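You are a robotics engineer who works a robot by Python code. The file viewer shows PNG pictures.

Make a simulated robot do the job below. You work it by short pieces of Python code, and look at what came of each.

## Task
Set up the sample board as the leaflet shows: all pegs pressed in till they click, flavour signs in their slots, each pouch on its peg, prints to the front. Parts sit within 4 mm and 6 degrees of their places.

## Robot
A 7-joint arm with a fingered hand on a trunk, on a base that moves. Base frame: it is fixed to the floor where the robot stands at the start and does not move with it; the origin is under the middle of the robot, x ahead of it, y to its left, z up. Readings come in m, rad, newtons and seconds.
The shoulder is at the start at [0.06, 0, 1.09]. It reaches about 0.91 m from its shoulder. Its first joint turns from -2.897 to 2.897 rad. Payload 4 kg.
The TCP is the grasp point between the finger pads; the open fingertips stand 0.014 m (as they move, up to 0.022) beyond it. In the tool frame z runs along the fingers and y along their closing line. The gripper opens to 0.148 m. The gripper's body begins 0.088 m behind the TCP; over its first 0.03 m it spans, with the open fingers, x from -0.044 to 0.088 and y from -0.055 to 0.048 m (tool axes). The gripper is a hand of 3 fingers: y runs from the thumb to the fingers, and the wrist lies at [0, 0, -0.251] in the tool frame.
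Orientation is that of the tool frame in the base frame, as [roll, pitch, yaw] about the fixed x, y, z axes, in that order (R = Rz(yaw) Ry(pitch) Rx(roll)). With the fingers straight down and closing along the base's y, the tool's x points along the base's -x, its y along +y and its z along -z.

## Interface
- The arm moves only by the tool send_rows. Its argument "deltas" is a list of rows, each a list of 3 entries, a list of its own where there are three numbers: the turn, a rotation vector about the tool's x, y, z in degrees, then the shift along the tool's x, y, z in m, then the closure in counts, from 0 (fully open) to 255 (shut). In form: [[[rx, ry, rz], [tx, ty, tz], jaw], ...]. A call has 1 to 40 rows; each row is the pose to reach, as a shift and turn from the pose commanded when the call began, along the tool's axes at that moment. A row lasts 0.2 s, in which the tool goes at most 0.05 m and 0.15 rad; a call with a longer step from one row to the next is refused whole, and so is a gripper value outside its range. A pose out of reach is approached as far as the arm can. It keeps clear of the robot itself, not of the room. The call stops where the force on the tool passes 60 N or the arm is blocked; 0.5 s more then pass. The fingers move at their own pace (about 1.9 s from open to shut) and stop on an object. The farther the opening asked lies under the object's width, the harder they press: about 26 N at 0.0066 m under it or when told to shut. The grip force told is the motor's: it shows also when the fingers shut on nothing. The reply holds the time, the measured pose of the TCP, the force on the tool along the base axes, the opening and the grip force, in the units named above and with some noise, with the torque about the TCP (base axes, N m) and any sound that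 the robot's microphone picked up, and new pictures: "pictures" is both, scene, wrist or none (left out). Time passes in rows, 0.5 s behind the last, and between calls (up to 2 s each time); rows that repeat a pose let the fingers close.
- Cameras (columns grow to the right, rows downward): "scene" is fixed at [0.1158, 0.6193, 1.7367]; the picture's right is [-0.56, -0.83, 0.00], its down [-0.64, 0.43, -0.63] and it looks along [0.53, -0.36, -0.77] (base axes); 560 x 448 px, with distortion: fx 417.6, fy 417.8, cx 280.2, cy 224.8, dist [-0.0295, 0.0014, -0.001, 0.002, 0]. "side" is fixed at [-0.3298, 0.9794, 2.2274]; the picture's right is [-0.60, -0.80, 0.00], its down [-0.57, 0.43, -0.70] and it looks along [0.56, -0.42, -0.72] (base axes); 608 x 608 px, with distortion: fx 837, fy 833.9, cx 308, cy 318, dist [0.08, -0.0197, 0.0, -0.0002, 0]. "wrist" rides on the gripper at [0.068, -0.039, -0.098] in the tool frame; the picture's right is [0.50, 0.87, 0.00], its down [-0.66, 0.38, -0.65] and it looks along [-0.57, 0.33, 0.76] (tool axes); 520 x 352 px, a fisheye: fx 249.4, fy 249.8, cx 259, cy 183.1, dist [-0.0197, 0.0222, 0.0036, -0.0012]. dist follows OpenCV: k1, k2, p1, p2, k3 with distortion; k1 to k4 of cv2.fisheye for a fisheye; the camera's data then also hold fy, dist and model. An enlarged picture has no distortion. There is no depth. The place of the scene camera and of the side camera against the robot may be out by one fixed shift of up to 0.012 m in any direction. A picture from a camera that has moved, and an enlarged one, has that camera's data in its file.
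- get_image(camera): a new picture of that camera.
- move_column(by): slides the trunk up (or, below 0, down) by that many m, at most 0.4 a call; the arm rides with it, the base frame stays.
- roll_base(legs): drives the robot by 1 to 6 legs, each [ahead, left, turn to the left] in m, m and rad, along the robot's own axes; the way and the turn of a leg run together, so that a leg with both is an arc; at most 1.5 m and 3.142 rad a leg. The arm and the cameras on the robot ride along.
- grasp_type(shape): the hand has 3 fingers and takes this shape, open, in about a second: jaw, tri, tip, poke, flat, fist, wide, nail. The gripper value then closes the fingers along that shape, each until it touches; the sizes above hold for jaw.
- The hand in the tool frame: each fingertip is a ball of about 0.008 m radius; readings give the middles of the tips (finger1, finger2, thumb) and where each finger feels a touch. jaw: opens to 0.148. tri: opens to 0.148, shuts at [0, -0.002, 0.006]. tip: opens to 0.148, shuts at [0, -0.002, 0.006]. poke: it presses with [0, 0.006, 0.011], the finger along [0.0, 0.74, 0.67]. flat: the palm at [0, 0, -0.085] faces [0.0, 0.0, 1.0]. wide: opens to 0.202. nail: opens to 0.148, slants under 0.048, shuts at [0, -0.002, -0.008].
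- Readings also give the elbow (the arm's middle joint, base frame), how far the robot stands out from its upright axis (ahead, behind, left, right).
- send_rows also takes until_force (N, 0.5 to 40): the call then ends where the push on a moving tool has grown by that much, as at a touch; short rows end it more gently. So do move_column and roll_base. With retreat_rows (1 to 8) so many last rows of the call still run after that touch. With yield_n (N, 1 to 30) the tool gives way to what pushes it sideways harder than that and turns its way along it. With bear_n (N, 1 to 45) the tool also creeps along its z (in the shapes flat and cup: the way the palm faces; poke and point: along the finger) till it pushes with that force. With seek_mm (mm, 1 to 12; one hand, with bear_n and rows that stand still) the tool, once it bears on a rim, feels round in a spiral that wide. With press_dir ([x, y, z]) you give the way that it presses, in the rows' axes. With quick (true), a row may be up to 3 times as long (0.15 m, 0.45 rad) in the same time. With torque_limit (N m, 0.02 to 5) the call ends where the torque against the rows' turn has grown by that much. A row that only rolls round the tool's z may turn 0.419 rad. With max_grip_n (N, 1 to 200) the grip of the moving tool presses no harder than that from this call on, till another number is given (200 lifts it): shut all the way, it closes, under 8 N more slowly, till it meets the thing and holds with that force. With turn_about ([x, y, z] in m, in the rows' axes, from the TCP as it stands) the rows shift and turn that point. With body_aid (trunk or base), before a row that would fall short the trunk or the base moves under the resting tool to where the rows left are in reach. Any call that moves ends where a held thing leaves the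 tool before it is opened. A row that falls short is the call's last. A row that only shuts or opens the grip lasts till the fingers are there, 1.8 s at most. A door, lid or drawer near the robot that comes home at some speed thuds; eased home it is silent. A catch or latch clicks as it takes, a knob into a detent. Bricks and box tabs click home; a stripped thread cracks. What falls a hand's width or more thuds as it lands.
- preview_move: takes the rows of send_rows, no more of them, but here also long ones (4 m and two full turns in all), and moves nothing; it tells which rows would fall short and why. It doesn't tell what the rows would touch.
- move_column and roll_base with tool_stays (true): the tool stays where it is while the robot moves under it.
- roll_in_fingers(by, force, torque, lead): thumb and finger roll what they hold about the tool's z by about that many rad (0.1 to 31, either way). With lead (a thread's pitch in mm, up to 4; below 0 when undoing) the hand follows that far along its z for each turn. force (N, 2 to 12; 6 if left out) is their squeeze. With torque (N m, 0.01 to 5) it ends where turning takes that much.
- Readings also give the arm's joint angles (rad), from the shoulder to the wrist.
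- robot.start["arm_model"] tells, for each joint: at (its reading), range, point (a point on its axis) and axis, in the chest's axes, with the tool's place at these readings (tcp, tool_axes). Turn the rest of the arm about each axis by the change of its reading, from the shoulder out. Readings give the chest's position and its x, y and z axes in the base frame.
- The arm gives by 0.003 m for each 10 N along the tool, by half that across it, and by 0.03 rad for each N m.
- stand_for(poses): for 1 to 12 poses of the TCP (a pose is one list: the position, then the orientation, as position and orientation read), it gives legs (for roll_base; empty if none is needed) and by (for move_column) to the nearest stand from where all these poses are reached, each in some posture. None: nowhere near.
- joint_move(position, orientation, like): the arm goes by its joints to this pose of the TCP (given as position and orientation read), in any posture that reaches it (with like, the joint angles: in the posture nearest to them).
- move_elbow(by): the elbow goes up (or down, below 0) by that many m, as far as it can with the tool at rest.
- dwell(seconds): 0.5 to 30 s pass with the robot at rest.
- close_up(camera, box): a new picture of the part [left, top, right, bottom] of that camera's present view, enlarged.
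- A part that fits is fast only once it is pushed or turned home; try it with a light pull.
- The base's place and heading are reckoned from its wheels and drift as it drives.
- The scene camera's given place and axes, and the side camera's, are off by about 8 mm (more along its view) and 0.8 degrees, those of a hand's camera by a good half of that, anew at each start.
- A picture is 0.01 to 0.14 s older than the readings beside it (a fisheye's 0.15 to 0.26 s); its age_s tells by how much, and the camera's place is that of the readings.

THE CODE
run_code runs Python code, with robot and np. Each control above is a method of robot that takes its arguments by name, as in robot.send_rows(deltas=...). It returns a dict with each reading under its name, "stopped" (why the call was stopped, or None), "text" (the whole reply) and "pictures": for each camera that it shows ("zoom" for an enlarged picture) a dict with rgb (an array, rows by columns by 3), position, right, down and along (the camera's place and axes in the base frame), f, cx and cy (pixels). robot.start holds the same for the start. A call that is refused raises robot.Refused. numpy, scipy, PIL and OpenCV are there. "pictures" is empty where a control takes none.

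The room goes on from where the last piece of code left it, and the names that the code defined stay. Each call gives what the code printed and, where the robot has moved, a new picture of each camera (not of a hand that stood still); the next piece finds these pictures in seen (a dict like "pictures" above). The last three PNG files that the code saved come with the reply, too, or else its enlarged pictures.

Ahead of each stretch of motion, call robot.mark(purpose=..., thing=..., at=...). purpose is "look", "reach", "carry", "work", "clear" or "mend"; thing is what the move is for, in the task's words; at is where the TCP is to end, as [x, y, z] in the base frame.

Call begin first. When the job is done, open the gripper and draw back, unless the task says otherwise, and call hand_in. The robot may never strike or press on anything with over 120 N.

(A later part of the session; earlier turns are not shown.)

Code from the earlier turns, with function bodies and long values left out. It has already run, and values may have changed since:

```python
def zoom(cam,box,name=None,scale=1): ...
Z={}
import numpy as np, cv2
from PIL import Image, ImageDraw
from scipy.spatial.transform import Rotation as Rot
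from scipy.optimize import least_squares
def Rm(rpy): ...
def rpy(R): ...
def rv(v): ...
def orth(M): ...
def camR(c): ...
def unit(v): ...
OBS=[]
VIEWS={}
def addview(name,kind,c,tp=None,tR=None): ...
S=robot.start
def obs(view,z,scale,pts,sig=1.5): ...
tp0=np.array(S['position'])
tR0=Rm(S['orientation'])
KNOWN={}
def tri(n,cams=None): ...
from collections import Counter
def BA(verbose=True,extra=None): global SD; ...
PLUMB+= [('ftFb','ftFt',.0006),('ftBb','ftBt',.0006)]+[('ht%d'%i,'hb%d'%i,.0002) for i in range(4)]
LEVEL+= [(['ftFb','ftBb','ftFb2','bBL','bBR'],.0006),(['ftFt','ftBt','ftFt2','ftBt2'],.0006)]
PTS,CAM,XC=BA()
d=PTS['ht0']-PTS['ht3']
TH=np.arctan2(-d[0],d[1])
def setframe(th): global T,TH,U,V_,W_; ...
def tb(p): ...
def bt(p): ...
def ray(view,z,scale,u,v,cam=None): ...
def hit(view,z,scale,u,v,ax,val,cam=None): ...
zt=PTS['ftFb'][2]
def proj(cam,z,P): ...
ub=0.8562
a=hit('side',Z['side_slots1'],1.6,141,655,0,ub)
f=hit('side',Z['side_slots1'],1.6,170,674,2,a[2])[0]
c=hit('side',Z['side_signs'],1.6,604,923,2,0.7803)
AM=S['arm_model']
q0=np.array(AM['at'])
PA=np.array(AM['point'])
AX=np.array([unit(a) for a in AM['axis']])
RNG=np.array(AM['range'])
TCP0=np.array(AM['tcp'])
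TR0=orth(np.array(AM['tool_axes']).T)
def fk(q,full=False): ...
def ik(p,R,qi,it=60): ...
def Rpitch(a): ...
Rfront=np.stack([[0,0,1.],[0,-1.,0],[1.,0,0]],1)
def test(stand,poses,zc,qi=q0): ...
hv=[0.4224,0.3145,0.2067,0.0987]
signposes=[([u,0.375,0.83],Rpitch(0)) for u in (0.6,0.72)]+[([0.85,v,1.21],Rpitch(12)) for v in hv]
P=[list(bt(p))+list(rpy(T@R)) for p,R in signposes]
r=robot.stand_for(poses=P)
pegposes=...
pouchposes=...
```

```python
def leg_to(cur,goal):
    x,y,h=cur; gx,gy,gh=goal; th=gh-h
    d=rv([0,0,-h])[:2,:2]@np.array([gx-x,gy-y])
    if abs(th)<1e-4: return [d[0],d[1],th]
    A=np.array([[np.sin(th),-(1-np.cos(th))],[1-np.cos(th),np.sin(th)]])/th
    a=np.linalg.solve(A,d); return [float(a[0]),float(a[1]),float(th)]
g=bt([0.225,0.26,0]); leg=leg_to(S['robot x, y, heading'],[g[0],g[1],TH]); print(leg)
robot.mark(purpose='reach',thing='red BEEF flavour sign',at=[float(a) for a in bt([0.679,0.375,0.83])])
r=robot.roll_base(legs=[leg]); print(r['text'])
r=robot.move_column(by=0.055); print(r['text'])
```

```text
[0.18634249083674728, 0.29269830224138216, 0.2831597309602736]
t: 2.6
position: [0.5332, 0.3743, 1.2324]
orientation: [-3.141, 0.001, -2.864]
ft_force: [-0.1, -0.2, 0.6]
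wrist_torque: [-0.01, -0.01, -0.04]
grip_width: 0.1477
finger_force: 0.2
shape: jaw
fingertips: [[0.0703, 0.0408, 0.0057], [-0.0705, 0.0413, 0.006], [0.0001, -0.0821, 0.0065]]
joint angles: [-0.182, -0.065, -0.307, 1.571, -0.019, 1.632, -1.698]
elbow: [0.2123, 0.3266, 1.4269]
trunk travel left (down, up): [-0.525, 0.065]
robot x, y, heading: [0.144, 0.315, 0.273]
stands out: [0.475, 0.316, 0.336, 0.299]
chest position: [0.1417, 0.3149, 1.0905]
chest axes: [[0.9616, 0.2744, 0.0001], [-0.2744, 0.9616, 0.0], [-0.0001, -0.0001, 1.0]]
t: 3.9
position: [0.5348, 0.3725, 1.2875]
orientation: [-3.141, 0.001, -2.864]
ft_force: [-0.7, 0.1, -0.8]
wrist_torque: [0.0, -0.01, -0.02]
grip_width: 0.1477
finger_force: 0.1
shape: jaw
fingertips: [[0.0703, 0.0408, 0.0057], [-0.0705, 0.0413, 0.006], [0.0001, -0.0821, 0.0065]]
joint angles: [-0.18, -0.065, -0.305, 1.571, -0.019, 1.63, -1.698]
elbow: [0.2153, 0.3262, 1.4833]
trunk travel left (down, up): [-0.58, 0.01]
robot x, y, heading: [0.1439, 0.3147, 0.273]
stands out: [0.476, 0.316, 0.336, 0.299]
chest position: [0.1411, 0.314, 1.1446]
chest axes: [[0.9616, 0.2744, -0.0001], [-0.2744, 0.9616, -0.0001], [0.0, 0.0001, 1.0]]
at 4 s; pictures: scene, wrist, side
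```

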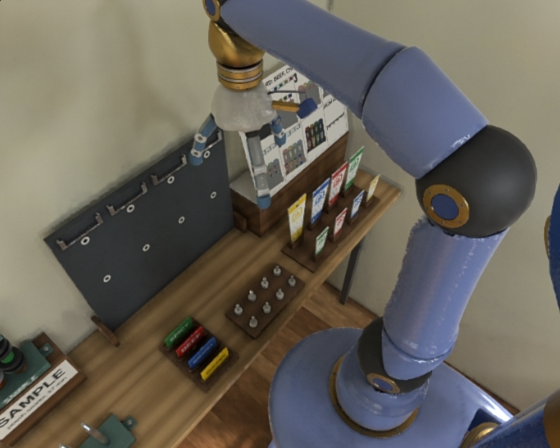

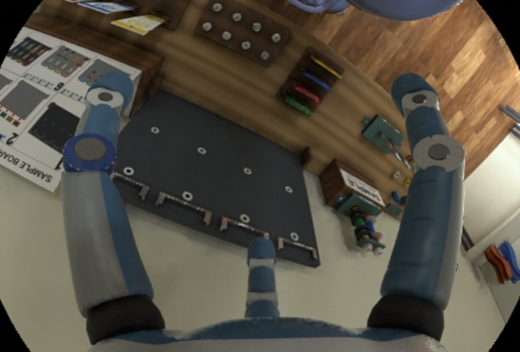

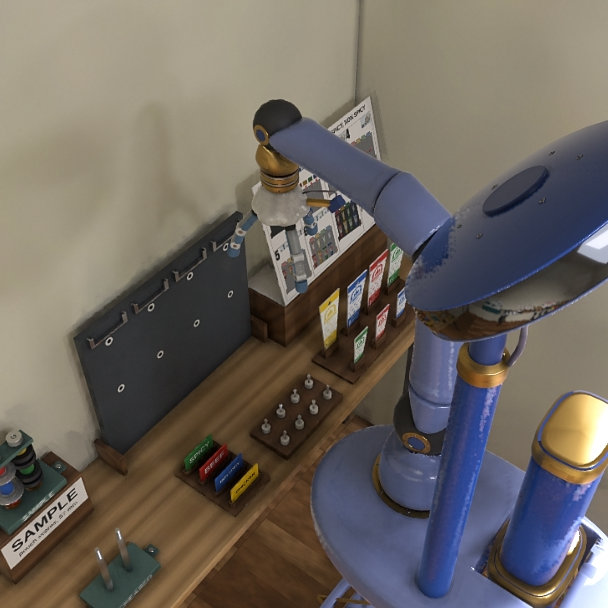

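```python
W0=S['pictures']['wrist']
MOUNT_p=tR0.T@(np.array(W0['position'])-tp0); MOUNT_R=tR0.T@camR(W0); print(MOUNT_p,MOUNT_R)
def fishproj(cam,P):
    p,R=cam; q=(np.atleast_2d(P)-p)@R
    rr=np.hypot(q[:,0],q[:,1]); th=np.arctan2(rr,q[:,2]); k=W0['dist']
    td=th*(1+k[0]*th**2+k[1]*th**4+k[2]*th**6+k[3]*th**8)
    return np.stack([W0['f']*td*q[:,0]/rr+W0['cx'],W0['fy']*td*q[:,1]/rr+W0['cy']],1)
def pinproj(name,P):
    c=S['pictures'][name]; p,R=CAM[name]; q=(np.atleast_2d(P)-p)@R
    x=q[:,0]/q[:,2];y=q[:,1]/q[:,2];r2=x*x+y*y;k=c['dist'];g=1+k[0]*r2+k[1]*r2*r2
    return np.stack([c['f']*(x*g+2*k[2]*x*y+k[3]*(r2+2*x*x))+c['cx'],c['fy']*(y*g+k[2]*(r2+2*y*y)+2*k[3]*x*y)+c['cy']],1)
def wnow():
    c=robot.get_image(camera='wrist')['pictures']['wrist']; return c
def wzoom(cam,P,half=44):
    u,v=fishproj(cam,P)[0]
    u=np.clip(u,half,520-half); v=np.clip(v,half,352-half)
    return zoom('wrist',[int(u-half),int(v-half),int(u+half),int(v+half)])
def fzoom(name,P,half=50,fn=None,scale=1.6):
    u,v=pinproj(name,P)[0]; H,W=S['pictures'][name]['rgb'].shape[:2]
    hx=half*W/H; u=np.clip(u,hx,W-hx); v=np.clip(v,half,H-half)
    return zoom(name,[int(u-hx),int(v-half),int(u+hx),int(v+half)],fn,scale)
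def findring(z,cam,P,rad=0.008,tol=2.5):
    # centre of the white ring nearest the predicted place
    img=z['rgb'].astype(float); g=img.mean(2)
    c=proj(cam,z,P)[0]
    ang=np.linspace(0,2*np.pi,40,endpoint=False)
    circ=proj(cam,z,P+rad*(np.outer(np.cos(ang),V_)+np.outer(np.sin(ang),W_)))
    rp=np.linalg.norm(circ-c,axis=1).max(); A=cv2.contourArea(circ.astype(np.float32))
    yy,xx=np.mgrid[:g.shape[0],:g.shape[1]]
    m=np.hypot(xx-c[0],yy-c[1])<rp*(tol+1)
    if m.sum()<50: return None
    bg=np.median(g[m]); fg=np.percentile(g[m],99)
    if fg-bg<25: return None
    up=3; gg=cv2.resize(g,None,fx=up,fy=up,interpolation=cv2.INTER_CUBIC)
    cs,_=cv2.findContours((gg>(bg+fg)/2).astype(np.uint8),cv2.RETR_LIST,cv2.CHAIN_APPROX_NONE)
    best=None
    for k in cs:
        if len(k)<30: continue
        a=cv2.contourArea(k)/up**2
        if not .6*A<a<1.6*A: continue
        (x,y),(w,h),_=cv2.fitEllipse(k); 
        if abs(np.pi*w*h/4/up**2/a-1)>.03: continue
        x=(x+.5)/up-.5;y=(y+.5)/up-.5
        dd=np.hypot(x-c[0],y-c[1])
        if dd<tol*rp and (best is None or dd<best[0]): best=(dd,x,y,a/A)
    if best is None: return None
    (ex,ey),_,_=cv2.fitEllipse(circ.astype(np.float32))
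    return best[1]-(ex-c[0]),best[2]-(ey-c[1]),best[3]
STAND=1
VIEWS['w0']['stand']=0
def newview(name):
    c=wnow(); R=camR(c); tR=R@MOUNT_R.T; tp=np.array(c['position'])-tR@MOUNT_p
    addview(name,'wrist',c,tp,tR); VIEWS[name]['stand']=STAND; VIEWS[name]['rgb']=c['rgb']
    p=np.array(c['position'])+tR@XC[12:15]; R=R@rv(XC[15:18])
    o=OFF.get(STAND,np.zeros(3)); Q=rv([0,0,o[2]]); 
    CAM[name]=(Q@(p-PIV)+PIV+[o[0],o[1],0],Q@R); return CAM[name]
OFF={}; PIV=bt([0.7,0.25,0])
PTS['hb0']=PTS['ht0']+PTS['hb1']-PTS['ht1']
def rings(name,which=None,tol=2.5):
    cam=CAM[name]; got=[]
    for n in which or ['ht%d'%i for i in range(4)]+['hb%d'%i for i in range(4)]:
        u,v=fishproj(cam,PTS[n])[0]
        if not(8<u<512 and 8<v<344) or np.hypot(u-259,v-183)>265: continue
        try: z=wzoom(cam,PTS[n])
        except Exception as e: print(n,e); continue
        f=findring(z,cam,PTS[n],tol=tol)
        if f is None: continue
        obs(name,z,1,{n:f[:2]},0.5*z['f']/1500); got.append((n,np.round(np.array(f[:2])-proj(cam,z,PTS[n])[0],1),round(f[2],2)))
    print(got)
cam=newview('w1'); rings('w1')
Z['w1_pegs']=wzoom(cam,(PTS['pb1']+PTS['pf2'])/2,50); Image.fromarray(Z['w1_pegs']['rgb']).resize((1040,1040),Image.LANCZOS).save('a.png')
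Z['w1_signs']=wzoom(cam,(PTS['srL']+PTS['sbR'])/2,44); Image.fromarray(Z['w1_signs']['rgb']).resize((1040,1040),Image.LANCZOS).save('b.png')
Z['w1_slots']=wzoom(cam,(PTS['ht1']+PTS['ht2'])/2+[0,0,.03],60); Image.fromarray(Z['w1_slots']['rgb']).resize((1040,1040),Image.LANCZOS).save('c.png')
print(Z['w1_pegs']['rgb'].shape)
for nm in ['side_slots1','side_slots2']:
    for n in ['ht0','ht1','ht2','ht3','hb1','hb3']:
        c=proj(CAM['side'],Z[nm],PTS[n])[0]
        if 20<c[0]<590 and 20<c[1]<590: print(nm,n,c,findring(Z[nm],CAM['side'],PTS[n]))
```

```text
[ 0.0698 -0.0406 -0.0986] [[ 0.4981 -0.6555 -0.5676]
 [ 0.8671  0.3753  0.3274]
 [-0.0016 -0.6553  0.7554]]
[('ht0', array([-0.7, -7.5]), 1.11), ('ht1', array([-0.3, -8.4]), 1.12), ('ht2', array([-1.3, -9.5]), 1.13), ('ht3', array([-3.4, -9.6]), 1.14), ('hb0', array([-0.8, -7. ]), 1.12), ('hb1', array([-1.4, -8.7]), 1.12), ('hb2', array([-1.8, -9.6]), 1.13), ('hb3', array([ -3.1, -10. ]), 1.14)]
(520, 520, 3)
side_slots1 ht0 [220.6388 423.2868] (np.float64(220.6426054885153), np.float64(423.3570936137704), 1.111971229995679)
side_slots1 ht1 [468.4154 221.7029] (np.float64(468.2556409956812), np.float64(221.7859401853557), 1.113930561298771)
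side_slots1 hb1 [522.1619 502.1765] (np.float64(522.0124967641162), np.float64(502.3707193687256), 1.1154165451795064)
side_slots2 ht2 [207.6317 422.5744] (np.float64(207.71442636425652), np.float64(422.4131799862206), 1.109861215133245)
side_slots2 ht3 [420.9623 248.8707] (np.float64(420.90107261790615), np.float64(248.88026122564608), 1.1042238543350138)
side_slots2 hb3 [447.1719 529.9163] (np.float64(447.07421488253095), np.float64(529.8846229824933), 1.1099137684465659)
at 4 s; pictures: a.png, b.png, c.png
```

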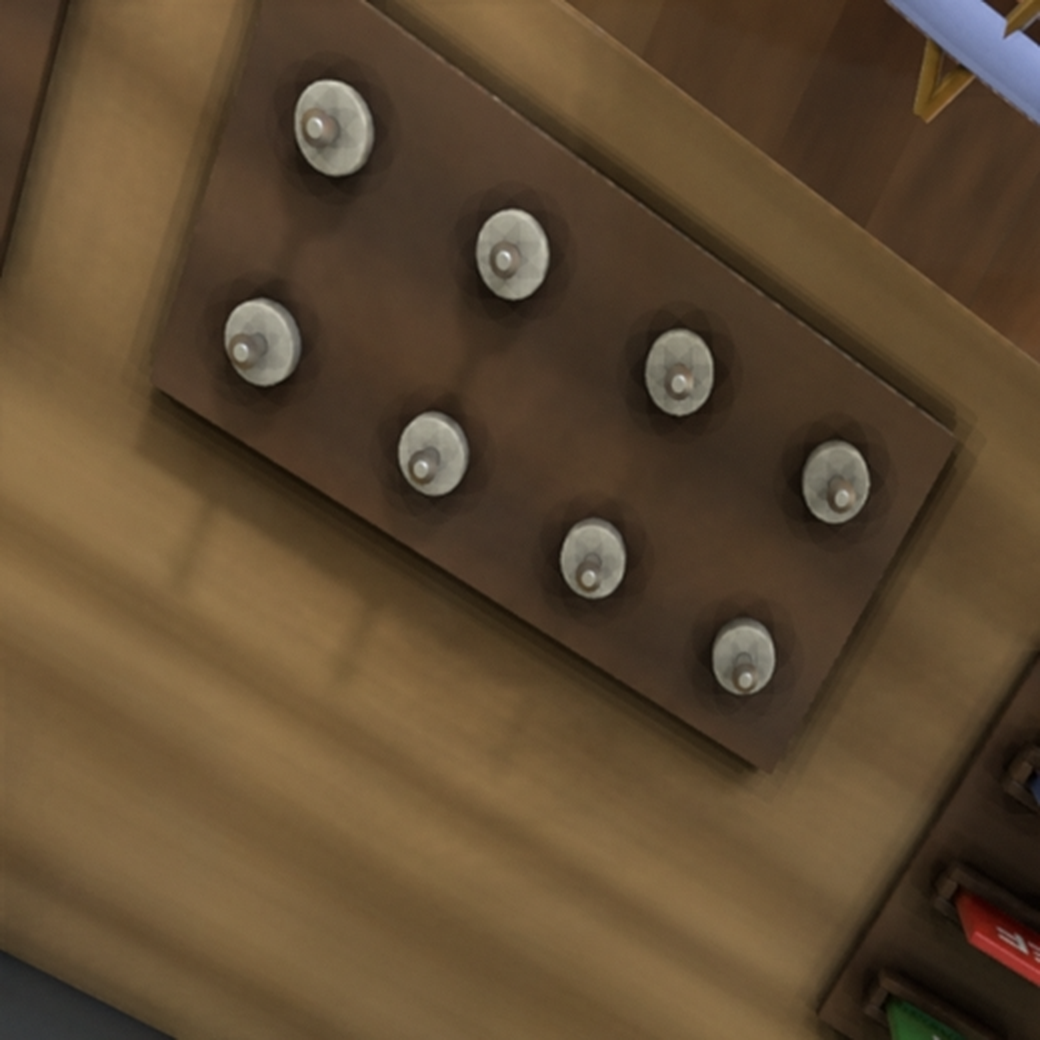

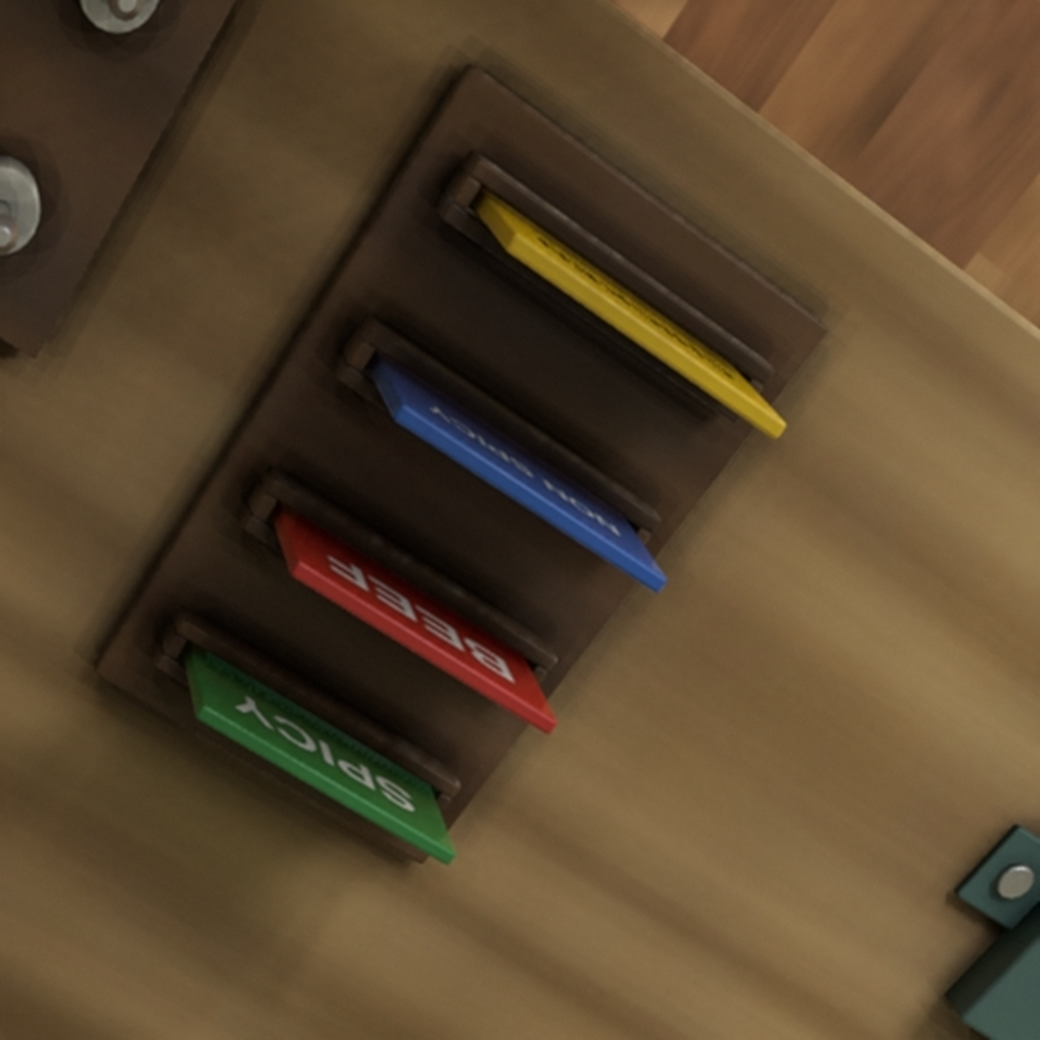

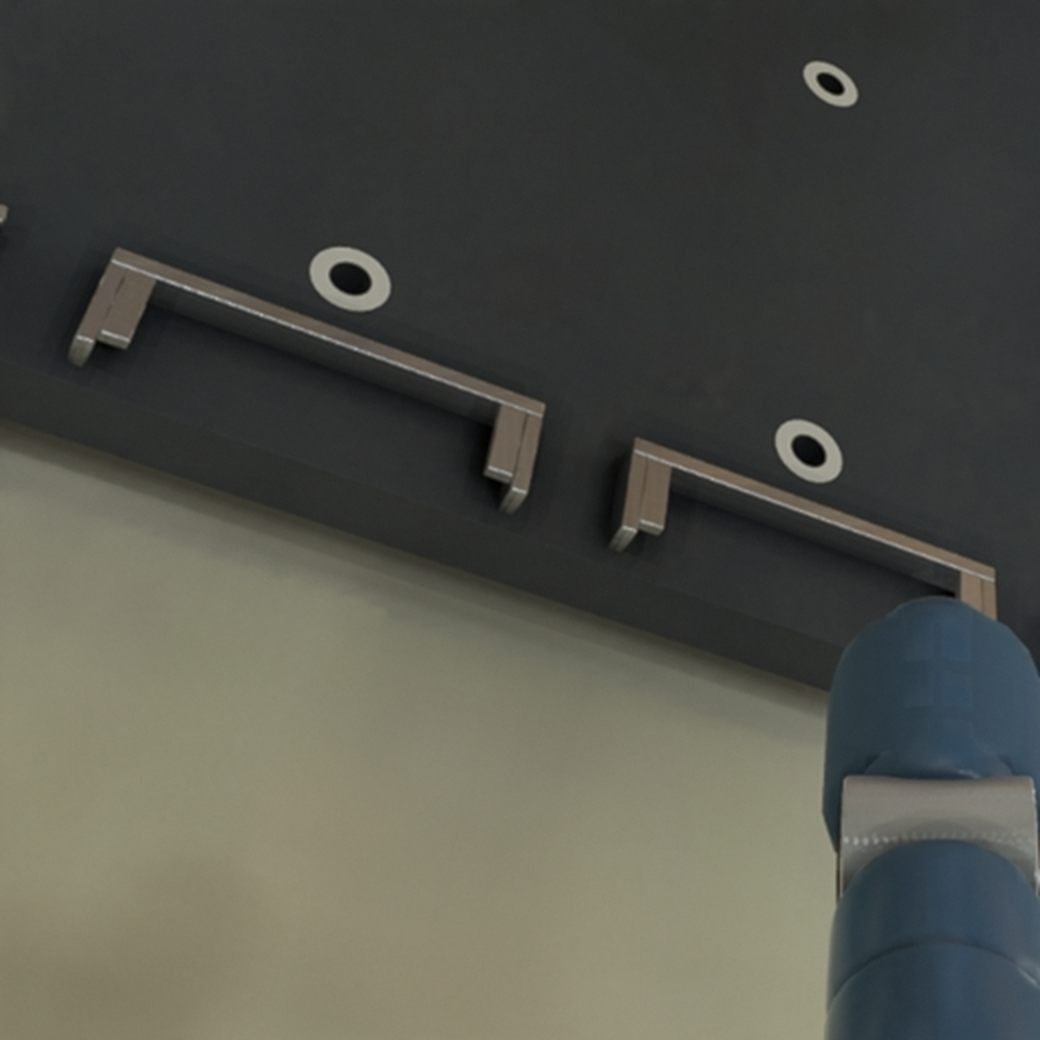

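```python
V1=VIEWS['w1']; tR=Rm(r['orientation']); print('mount from 2nd reading',tR.T@(V1['p']-np.array(r['position'])), Rot.from_matrix((tR.T@V1['R'])@MOUNT_R.T).as_rotvec())
print(seen['wrist']['position'],V1['p'])
obs('w1',Z['w1_pegs'],2,dict(pf3=(317,127),pf2=(504,259),pf1=(680,382),pf0=(842,496),pb3=(243,351),pb2=(424,465),pb1=(589,576),pb0=(745,677),ptFL=(957,435),ptBL=(771,773),ptBR=(152,385)),1.5)
obs('w1',Z['w1_signs'],2,dict(syR=(510,245),syL=(783,432),sbR=(398,414),sbL=(662,586),srR=(296,571),srL=(553,727),sgR=(199,713),sgL=(452,859)),2)
LEVEL[2]=(['hb%d'%i for i in range(4)],.0002)
from scipy.sparse import lil_matrix
def BA(verbose=True):
    global SD,OFF,PTS,CAM,XC,DV
    cnt=Counter(o[1] for o in OBS)
    names=[n for n in cnt if cnt[n]>1 or n in KNOWN]
    wv=[v for v in VIEWS if VIEWS[v]['kind']=='wrist' and any(o[0]==v for o in OBS)]
    ns=max(VIEWS[v]['stand'] for v in wv)
    idx={n:i for i,n in enumerate(names)}
    n0=18+3*ns; nc=n0+6*len(wv)
    X0=np.array([PTS[n] if n in PTS else (KNOWN[n][0] if n in KNOWN else tri(n,CAM)) for n in names])
    ob=[o for o in OBS if o[1] in idx]
    vl=['scene','side']+wv; vi=np.array([vl.index(o[0]) for o in ob]); pi=np.array([idx[o[1]] for o in ob])
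    xy=np.array([[o[2],o[3]] for o in ob]); sg=np.array([o[4] for o in ob])
    Vp=np.array([VIEWS[v]['p'] for v in wv]);VR=np.array([VIEWS[v]['R'] for v in wv]);Vt=np.array([VIEWS[v]['tR'] for v in wv]);Vtp=np.array([VIEWS[v]['tp'] for v in wv]);Vs=np.array([VIEWS[v]['stand'] for v in wv])
    def cams(x):
        P=[VIEWS['scene']['p']+x[0:3],VIEWS['side']['p']+x[6:9]];R=[rv(x[3:6])@VIEWS['scene']['R'],rv(x[9:12])@VIEWS['side']['R']]
        d=x[n0:nc].reshape(-1,6); p=Vp+Vt@x[12:15]; Rr=VR@rv(x[15:18]); Q=rv(d[:,3:])
        p=Vtp+np.einsum('nij,nj->ni',Q,p-Vtp)+d[:,:3]; Rr=Q@Rr
        o=np.vstack([np.zeros(3),x[18:n0].reshape(-1,3)])[Vs]; Q=rv(o*[0,0,1])
        p=np.einsum('nij,nj->ni',Q,p-PIV)+PIV+o*[1,1,0]; Rr=Q@Rr
        return np.vstack([P,p]),np.concatenate([R,Rr])
    G=[([idx[n] for n in grp if n in idx],s) for grp,s in LEVEL]
    def res(x,full=False):
        P,R=cams(x); X=x[nc:].reshape(-1,3)
        q=np.einsum('nij,ni->nj',R[vi],X[pi]-P[vi])
        e=(q[:,:2]/q[:,2:]-xy)/sg[:,None]
        if full: return e
        r=[e.ravel(),x[:12]/.012,x[12:15]/.004,x[15:18]/.007,x[18:n0]/.02,(x[n0:nc].reshape(-1,6)/VSIG).ravel()]
        for n in KNOWN:
            if n in idx: r.append((X[idx[n]]-KNOWN[n][0])/KNOWN[n][1])
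        for g,s in G:
            if len(g)>1: r.append((X[g,2]-X[g,2].mean())/s)
        for a,b,s in PLUMB:
            if a in idx and b in idx: r.append((X[idx[a],:2]-X[idx[b],:2])/s)
        for pt,ux,uy,s in TOOLOBS:
            q=(MOUNT_R@rv(x[15:18])).T@(pt-MOUNT_p-x[12:15]); r.append((q[:2]/q[2]-[ux,uy])/s)
        return np.concatenate(r)
    x0=np.concatenate([XC[:18],np.ravel([OFF.get(k+1,np.zeros(3)) for k in range(ns)]),np.ravel([DV.get(v,np.zeros(6)) for v in wv]),X0.ravel()])
    s=least_squares(res,x0,loss='soft_l1',f_scale=2,x_scale=1e-3,max_nfev=30)
    x=s.x; X=x[nc:].reshape(-1,3); e=res(x,True)
    sd=np.sqrt(np.diag(np.linalg.inv(s.jac.T@s.jac)))
    SD={n:sd[nc+3*i:nc+3*i+3] for n,i in idx.items()}
    OFF.update({k+1:x[18+3*k:21+3*k] for k in range(ns)}); DV={v:x[n0+6*k:n0+6*k+6] for k,v in enumerate(wv)}
    PTS.update({n:X[i] for n,i in idx.items()}); P,R=cams(x); CAM.update({v:(P[i],R[i]) for i,v in enumerate(vl)}); XC=x[:18]
    d=PTS['ht0']-PTS['ht3']; setframe(np.arctan2(-d[0],d[1]))
    if verbose:
        print('rms %.2f'%np.sqrt((e**2).mean()),'TH %.3f'%np.degrees(TH)); print('mount',x[12:18],'+-',sd[12:18]); print('off',OFF)
        for v in wv[-6:]: print(' ',v,DV[v]*1000)
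        for o,ee in zip(ob,e):
            if np.abs(ee).max()>4: print('  out',o[0],o[1],ee)
DV={}; TOOLOBS=[]; VSIG=np.array([.0008]*3+[.0015]*3)
import time; t0=time.time(); BA(); print(time.time()-t0)
def show(ns):
    for n in ns: print(n,tb(PTS[n]),SD.get(n))
show(['ht0','ht3','hb0','hb3','pb0','pf3','srL','srR','syL','sgL'])
```

```text
mount from 2nd reading [ 0.0698 -0.0386 -0.0982] [ 0.002   0.0024 -0.0038]
[0.4781 0.3163 1.3857] [0.4781 0.3163 1.3857]
rms 0.53 TH 16.216
mount [-0.0066  0.002  -0.0009  0.0036 -0.0042  0.0007] +- [0.0023 0.0029 0.0024 0.0018 0.0033 0.0036]
off {1: array([0.0025, 0.0008, 0.0049])}
  w0 [ 0.2005  0.0782 -0.1263 -0.9694  0.918  -0.163 ]
  w1 [ 0.0041  0.0012  0.1639  0.9187 -0.5023  0.0269]
0.8884739875793457
ht0 [0.8562 0.4219 1.0974] [0.0048 0.0046 0.0033]
ht3 [0.8562 0.0985 1.0975] [0.0045 0.0035 0.0033]
hb0 [0.8562 0.422  0.9626] [0.0048 0.0046 0.004 ]
hb3 [0.8562 0.0984 0.9625] [0.0045 0.0035 0.004 ]
pb0 [0.6513 0.2403 0.8262] [0.0036 0.0033 0.0047]
pf3 [0.6013 0.0905 0.8262] [0.0032 0.0028 0.0047]
srL [0.6764 0.4139 0.8335] [0.0041 0.0041 0.0047]
srR [0.6767 0.3362 0.8335] [0.0039 0.0037 0.0047]
syL [0.5966 0.414  0.8339] [0.0038 0.0039 0.0047]
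sgL [0.7163 0.4139 0.8333] [0.0042 0.0042 0.0047]
at 4 s; pictures: none, as the robot has not moved
```

```python
from scipy.spatial.transform import Slerp
def o2w(p,R):
    o=OFF.get(STAND,np.zeros(3)); Q=rv([0,0,o[2]]); return Q@(np.asarray(p)-PIV)+PIV+[o[0],o[1],0],Q@R
def w2o(p,R):
    o=OFF.get(STAND,np.zeros(3)); Q=rv([0,0,o[2]]); return Q.T@(np.asarray(p)-PIV-[o[0],o[1],0])+PIV,Q.T@R
def o2t(p,R): p,R=o2w(p,R); return T.T@p,T.T@R
def t2o(p,R): return w2o(T@np.asarray(p,float),T@R)
LAST=r; LOG=[]
CMD=[np.array([0.534,0.3734,1.2875]),Rm(r['orientation'])]; JAW=0
def cmdT(): return o2t(*CMD)
def meas(r=None):
    r=r or LAST; return o2t(np.array(r['position']),Rm(r['orientation']))
def plan(wps,smooth=2.0,w=0.13):
    # wps: (p,R,jaw,speed per row) in the table frame; None keeps the value
    p,R=CMD; j=JAW; ts=[0];ps=[p];Rs=[R];js=[j]
    for wp in wps:
        pt,Rt=o2t(p,R)
        p2,R2=t2o(pt if wp[0] is None else wp[0],Rt if wp[1] is None else wp[1]); j2=j if wp[2] is None else wp[2]; v=wp[3]
        n=max(np.linalg.norm(p2-p)/v,Rot.from_matrix(R.T@R2).magnitude()/w,abs(j2-j)/27,1e-3)
        ts.append(ts[-1]+n);ps.append(p2);Rs.append(R2);js.append(j2);p,R,j=p2,R2,j2
    ts=np.array(ts);ps=np.array(ps);sl=Slerp(ts,Rot.from_matrix(np.array(Rs)))
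    N=max(1,int(np.ceil(ts[-1]+smooth-1e-6))); out=[]
    for k in range(1,N+1):
        t=k*(ts[-1]+smooth)/N; tt=np.clip(np.linspace(t-smooth,t,21),0,ts[-1])
        if k==N: tt[:]=ts[-1]
        out.append((np.array([np.interp(tt,ts,ps[:,i]).mean() for i in range(3)]),sl(tt).mean().as_matrix(),float(np.interp(tt[-1],ts,js))))
    return out
def rows_of(path):
    p,R=CMD
    return [[[float(a) for a in np.degrees(Rot.from_matrix(R.T@Rk).as_rotvec())],[float(a) for a in R.T@(pk-p)],int(round(jk))] for pk,Rk,jk in path]
def brief(r):
    p,R=meas(r); pc,Rc=cmdT()
    print('t',r['t'],'stop',r['stopped'],'| tcp',p,'err mm',np.round((p-pc)*1000,1),'rot mrad',np.round(Rot.from_matrix(R@Rc.T).as_rotvec()*1000,1),'| F',np.round(T.T@np.array(r['ft_force']),1),'w',r['grip_width'],'gf',r['finger_force'])
    skip=('t:','position','orientation','ft_force','wrist_torque','grip_width','finger_force','shape','elbow','robot x','stands out','chest')
    for l in r['text'].split('\n'):
        if not l.startswith(skip): print('   ',l)
def send(path,**kw):
    global LAST,JAW,CMD
    while path:
        part,path=path[:40],path[40:]
        r=robot.send_rows(deltas=rows_of(part),**kw); LAST=r; LOG.append(r); JAW=part[-1][2]
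        if r['stopped'] or any(k in kw for k in ('bear_n','yield_n')):
            CMD=[np.array(r['position']),part[-1][1] if 'yield_n' not in kw and Rot.from_matrix(part[-1][1].T@Rm(r['orientation'])).magnitude()<.03 else Rm(r['orientation'])]; brief(r)
            if r['stopped']: return r
        else:
            CMD=[part[-1][0],part[-1][1]]; brief(r)
    return r
def go(wps,smooth=2.0,w=0.13,**kw): return send(plan(wps,smooth,w),**kw)
def prev(wps,smooth=2.0): print(robot.preview_move(deltas=rows_of(plan(wps,smooth))[:40])['text'])
def mark(purpose,thing,p): robot.mark(purpose=purpose,thing=thing,at=[round(float(a),4) for a in t2o(p,np.eye(3))[0]])
print(cmdT())
wps=[([0.6795,0.375,0.885],Rpitch(0),205,0.035)]
prev(wps)
mark('reach','red BEEF flavour sign',[0.6795,0.375,0.832])
r=go(wps,3)
```

```text
(array([0.6199, 0.2091, 1.2875]), array([[-1.    ,  0.0005,  0.001 ],
       [ 0.0005,  1.    , -0.0006],
       [-0.001 , -0.0006, -1.    ]]))
every row is in reach
fingertips at the last pose, as now bent (base frame): [[0.565, 0.629, 0.88], [0.604, 0.493, 0.88], [0.466, 0.527, 0.88]]
t 7.6 stop None | tcp [0.6774 0.376  0.8851] err mm [-2.1  1.   0.1] rot mrad [ 1.  -1.6  5.1] | F [-0.2 -0.2  0.3] w 0.028 gf 0.0
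    fingertips: [[0.0177, 0.0105, 0.005], [-0.0182, 0.0112, 0.006], [0.0008, -0.0222, 0.0058]]
    joint angles: [-0.442, 0.607, -0.183, 2.039, 0.213, 0.511, 0.099]
    joints allow a turn about the tool's z of: [3.665, -4.189]
    trunk travel left (down, up): [-0.58, 0.01]
at 8 s; pictures: scene, wrist, side
```

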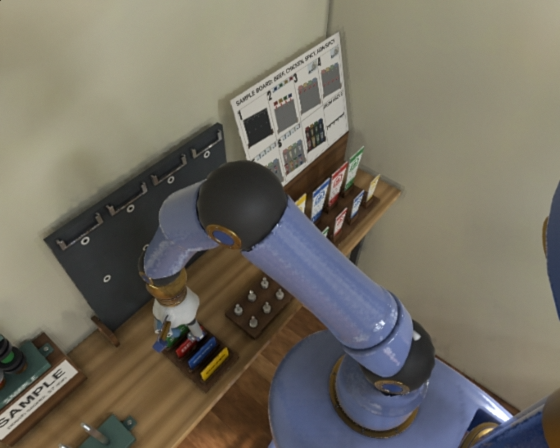

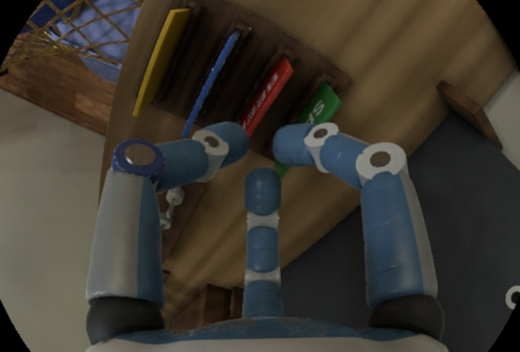

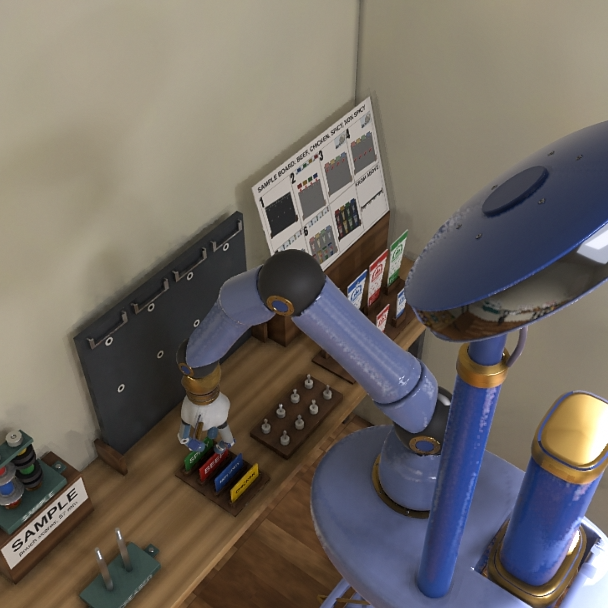

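```python
def save(z,fn,s=2): Image.fromarray(z['rgb']).resize((int(z['rgb'].shape[1]*s),int(z['rgb'].shape[0]*s)),Image.LANCZOS).save(fn)
cam=newview('w2')
V2=VIEWS['w2']; tR=Rm(r['orientation']); print('mount from reading',tR.T@(V2['p']-np.array(r['position'])), Rot.from_matrix((tR.T@V2['R'])@MOUNT_R.T).as_rotvec())
Z['w2a']=zoom('wrist',[175,15,355,195]); save(Z['w2a'],'a.png')
Z['w2b']=zoom('wrist',[115,0,245,130]); save(Z['w2b'],'b.png')
Z['side2']=fzoom('side',bt([0.68,0.375,0.90]),55,'c.png')
```

```text
mount from reading [ 0.0674 -0.039  -0.0991] [ 0.0028 -0.0008 -0.0003]
at 8 s; pictures: a.png, b.png, c.png
```

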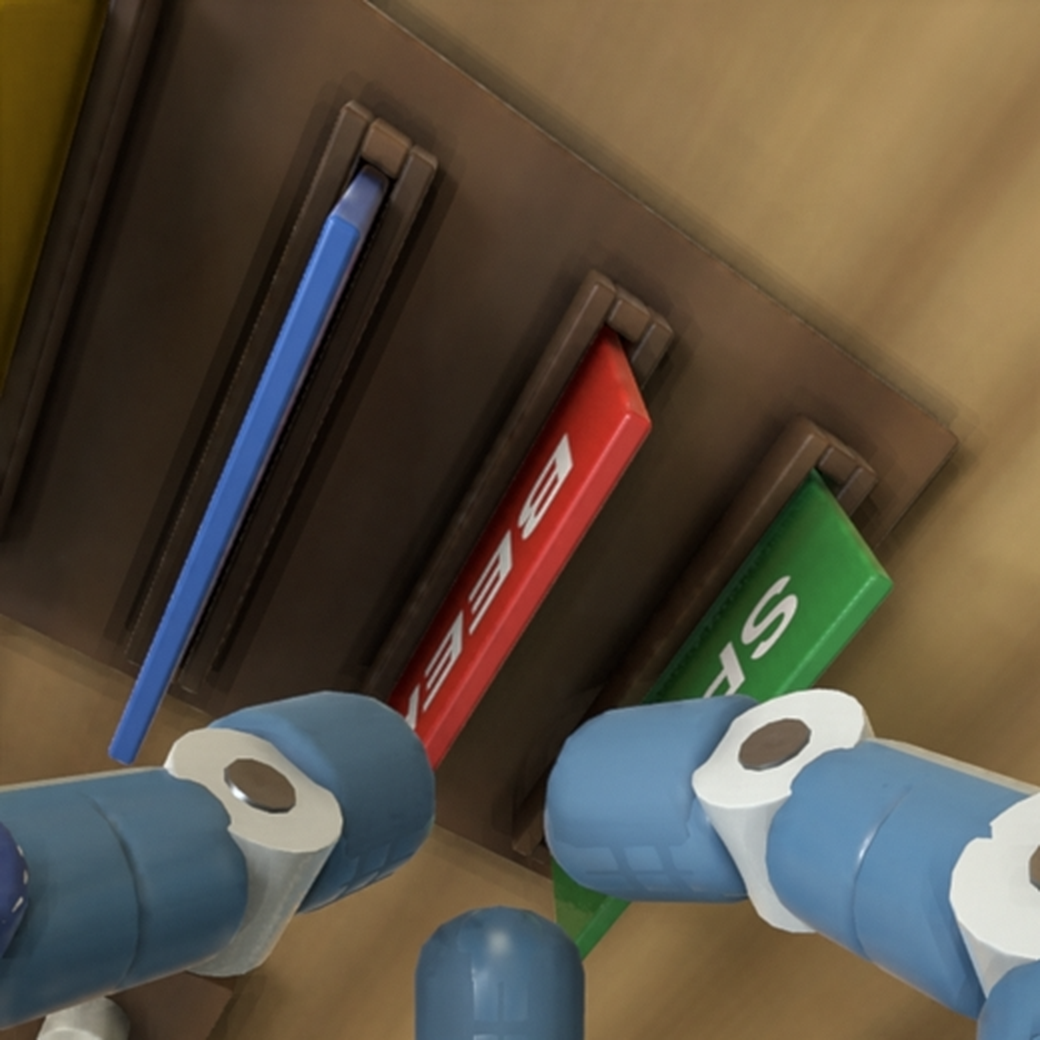

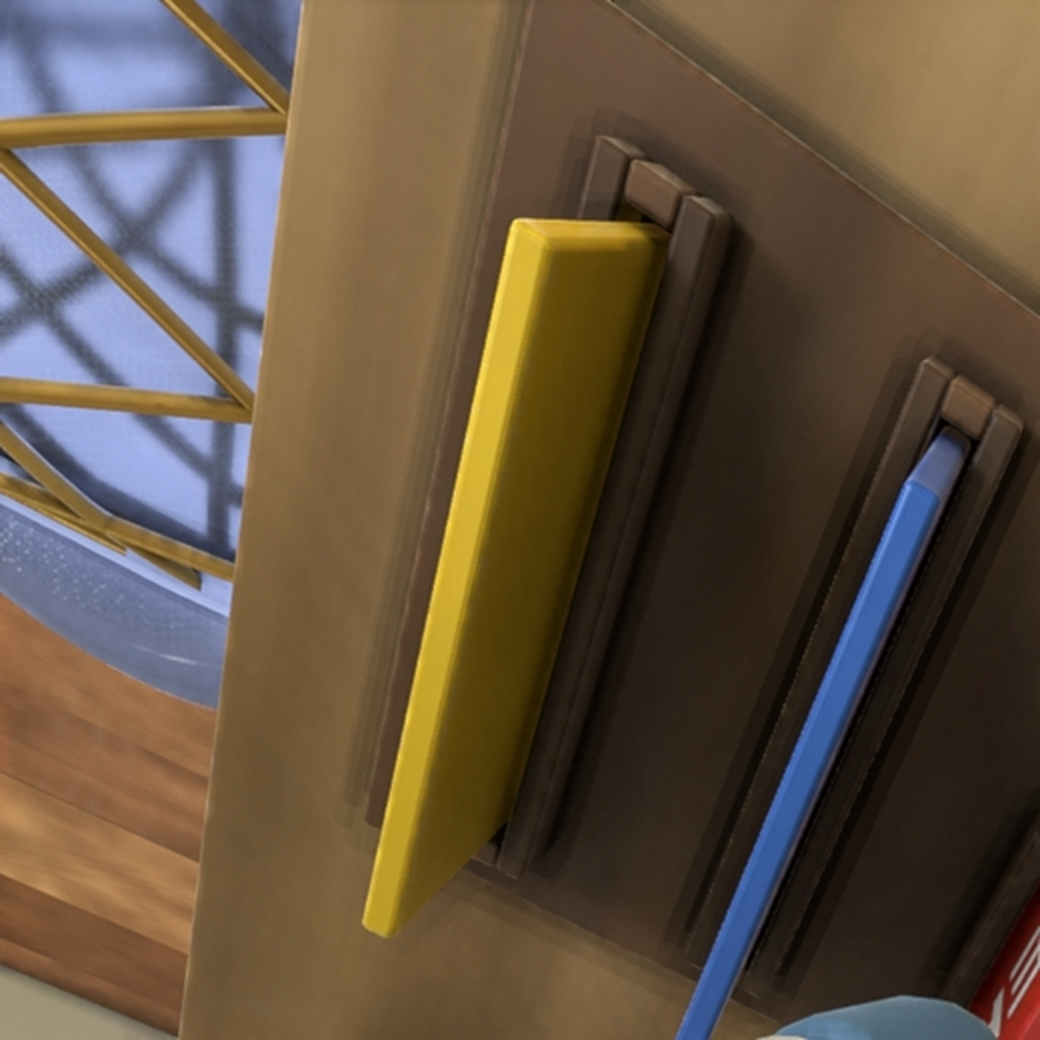

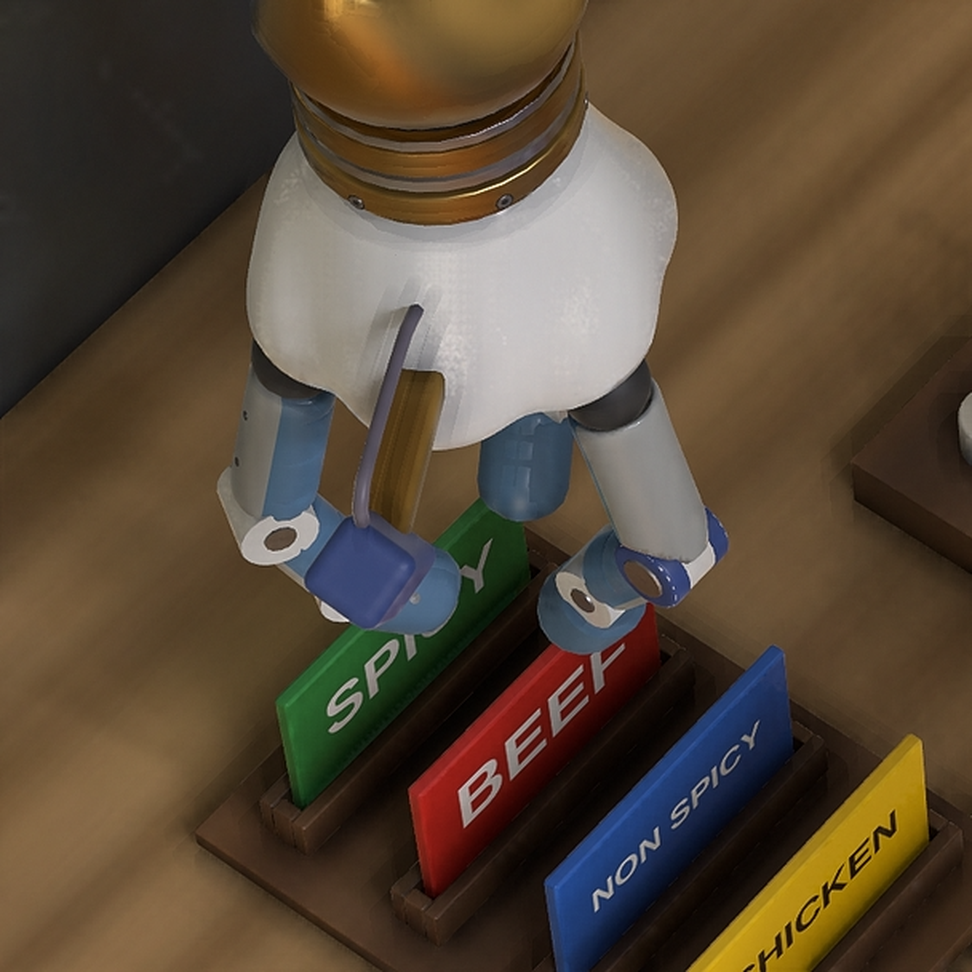

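```python
MOUNT_p=np.array([0.068,-0.0392,-0.0983])
rt=np.array([0.5,np.sqrt(3)/2,0]); s_=0.6551; c_=np.sqrt(1-s_**2); rad=np.array([np.sqrt(3)/2,-.5,0])
al=-rad*s_+[0,0,c_]; MOUNT_R=np.stack([rt,np.cross(al,rt),al],1); print(MOUNT_R)
for v in VIEWS:
    if VIEWS[v]['kind']=='wrist':
        VIEWS[v]['tR']=VIEWS[v]['R']@MOUNT_R.T; VIEWS[v]['tp']=VIEWS[v]['p']-VIEWS[v]['tR']@MOUNT_p; print(v,VIEWS[v]['tp'],rpy(VIEWS[v]['tR']))
print(r['position'],r['orientation'],CMD[0],rpy(CMD[1]))
obs('w2',Z['w2a'],2,dict(sbL=(346,221),sbR=(121,759),srL=(641,420),sgL=(884,581)),3)
obs('w2',Z['w2b'],2,dict(syL=(531,224),syR=(376,932),sbL=(924,484)),3)
rings('w2')
BA()
def toolcam(): return MOUNT_p+XC[12:15],MOUNT_R@rv(XC[15:18])
def viewtool(v):
    p,R=CAM[v]; mp,mR=toolcam(); tR=R@mR.T; return T.T@(p-tR@mp),T.T@tR
def overlay(z,fn,s=2,cam=None,balls=(),pts=(),lines=()):
    im=Image.fromarray(z['rgb']).resize((int(z['rgb'].shape[1]*s),int(z['rgb'].shape[0]*s)),Image.LANCZOS); d=ImageDraw.Draw(im)
    f=lambda P:(proj(cam,z,P)+.5)*s-.5
    for c,rad in balls:
        a=unit(c-cam[0]); e1=unit(np.cross(a,[.3,.2,1])); e2=np.cross(a,e1); an=np.linspace(0,2*np.pi,60)
        q=f(c+rad*(np.outer(np.cos(an),e1)+np.outer(np.sin(an),e2))); d.line([tuple(x) for x in q],fill=(255,255,0),width=1)
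    for P in pts:
        x,y=f(P)[0]; d.line([x-6,y,x+6,y],fill=(255,0,255)); d.line([x,y-6,x,y+6],fill=(255,0,255))
    for L in lines: d.line([tuple(x) for x in f(np.array(L))],fill=(0,255,255),width=1)
    im.save(fn)
Z['w2c']=zoom('wrist',[190,100,340,250])
overlay(Z['w2c'],'a.png',2,toolcam(),balls=[(np.array(f),.008) for f in r['fingertips']])
p,R=viewtool('w2'); print(p,R)
overlay(Z['side2'],'b.png',1.6,CAM['side'],balls=[(bt(p+R@np.array(f)),.008) for f in r['fingertips']],pts=[CAM['w2'][0]])
show(['srL','srR','ht0'])
```

```text
[[ 0.5    -0.6543 -0.5673]
 [ 0.866   0.3778  0.3276]
 [ 0.     -0.6551  0.7555]]
w0 [ 0.3917 -0.051   1.2334] [ 3.1407 -0.0006 -3.1412]
w1 [0.5325 0.3726 1.2872] [-3.1405 -0.0019 -2.8625]
w2 [0.5436 0.549  0.8859] [ 3.1413 -0.0008  1.852 ]
[0.5435, 0.5497, 0.8851] [3.14, -0.001, 1.854] [0.5458 0.5493 0.885 ] [3.1416 0.     1.8489]
[]
rms 0.53 TH 16.210
mount [-0.0061  0.002  -0.0008  0.0035 -0.0043  0.0008] +- [0.0011 0.0012 0.0018 0.0018 0.0032 0.0036]
off {1: array([ 0.0022, -0.    ,  0.0057])}
  w0 [ 0.2899  0.1735 -0.0602 -0.8883  0.8032 -0.1553]
  w1 [ 0.0292 -0.0905  0.164   0.8935 -0.4601 -0.6881]
  w2 [-0.0256  0.0905 -0.0716  0.0275  0.0683  0.7007]
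[0.6767 0.3748 0.8858] [[-0.0047  1.      0.0003]
 [ 1.      0.0047  0.0008]
 [ 0.0008  0.0003 -1.    ]]
srL [0.6752 0.4123 0.8349] [0.0029 0.0021 0.0022]
srR [0.6755 0.335  0.8349] [0.0026 0.002  0.0022]
ht0 [0.8544 0.4204 1.0981] [0.0032 0.0024 0.002 ]
at 8 s; pictures: a.png, b.png
```

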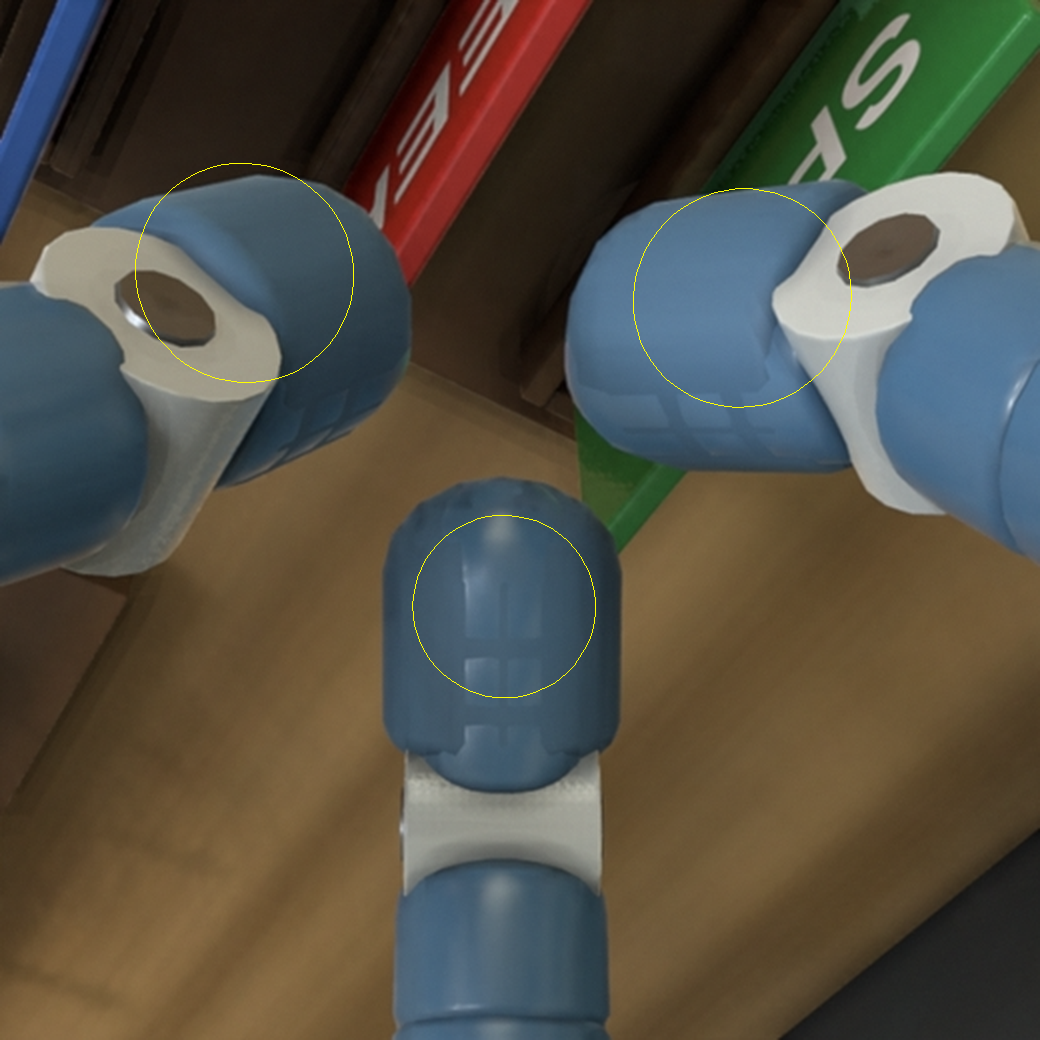

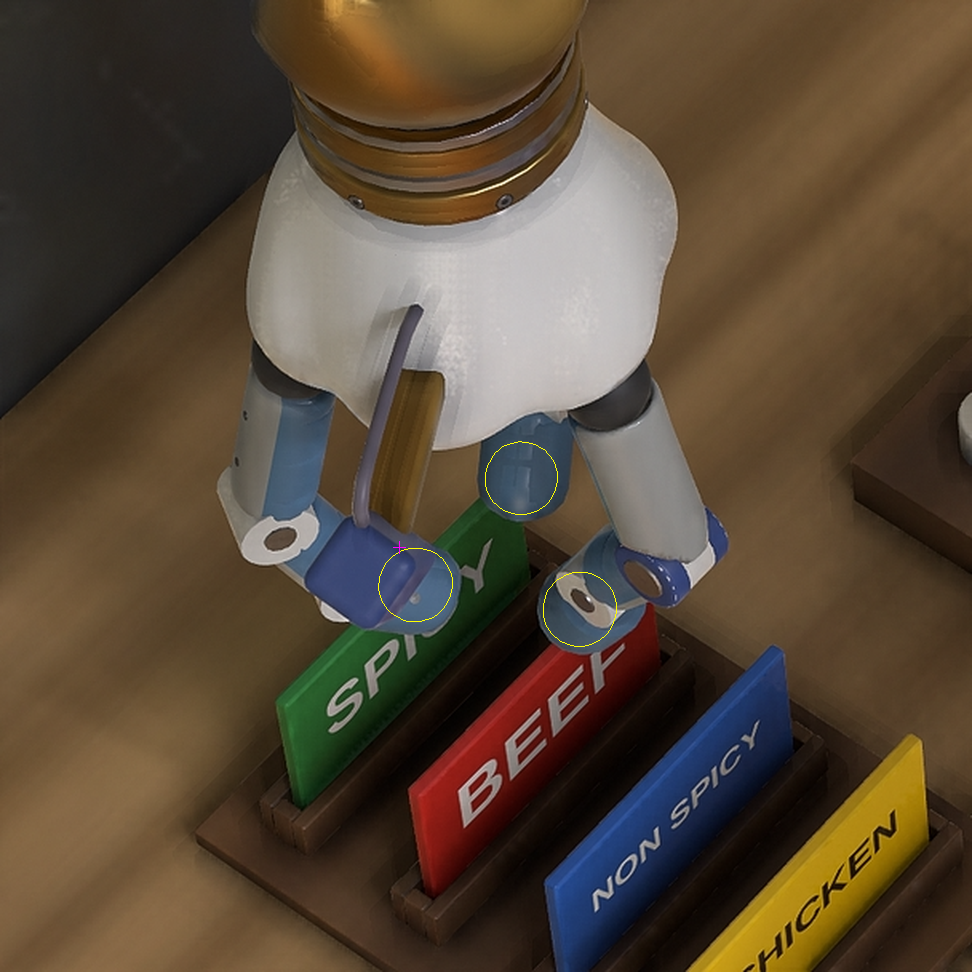

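```python
z=fzoom('side',bt([0.677,0.375,0.885]),25); overlay(z,'a.png',1.6,CAM['side'],balls=[(bt(p+R@np.array(f)),.008) for f in r['fingertips']]); print(z['age_s'],z['f'])
z=fzoom('scene',bt([0.677,0.375,0.885]),30); overlay(z,'b.png',1.8,CAM['scene'],balls=[(bt(p+R@np.array(f)),.008) for f in r['fingertips']]); print(z['age_s'],z['f'])
z=zoom('wrist',[215,110,305,200]); overlay(z,'c.png',2,toolcam(),balls=[(np.array(f),.008) for f in r['fingertips']]); print(z['age_s'],z['f'])
print(r['text'])
```

```text
0.127 10172.7
0.137 3054.4
0.2 1379.9
t: 7.6
position: [0.5435, 0.5497, 0.8851]
orientation: [3.14, -0.001, 1.854]
ft_force: [-0.1, -0.2, 0.3]
wrist_torque: [0.01, -0.03, -0.01]
grip_width: 0.028
finger_force: 0.0
shape: jaw
fingertips: [[0.0177, 0.0105, 0.005], [-0.0182, 0.0112, 0.006], [0.0008, -0.0222, 0.0058]]
joint angles: [-0.442, 0.607, -0.183, 2.039, 0.213, 0.511, 0.099]
elbow: [0.3696, 0.4706, 1.4017]
joints allow a turn about the tool's z of: [3.665, -4.189]
trunk travel left (down, up): [-0.58, 0.01]
robot x, y, heading: [0.1439, 0.3147, 0.273]
stands out: [0.5, 0.316, 0.336, 0.299]
chest position: [0.141, 0.314, 1.1446]
chest axes: [[0.9616, 0.2743, 0.0], [-0.2743, 0.9616, 0.0], [0.0, 0.0, 1.0]]
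at 8 s; pictures: a.png, b.png, c.png
```

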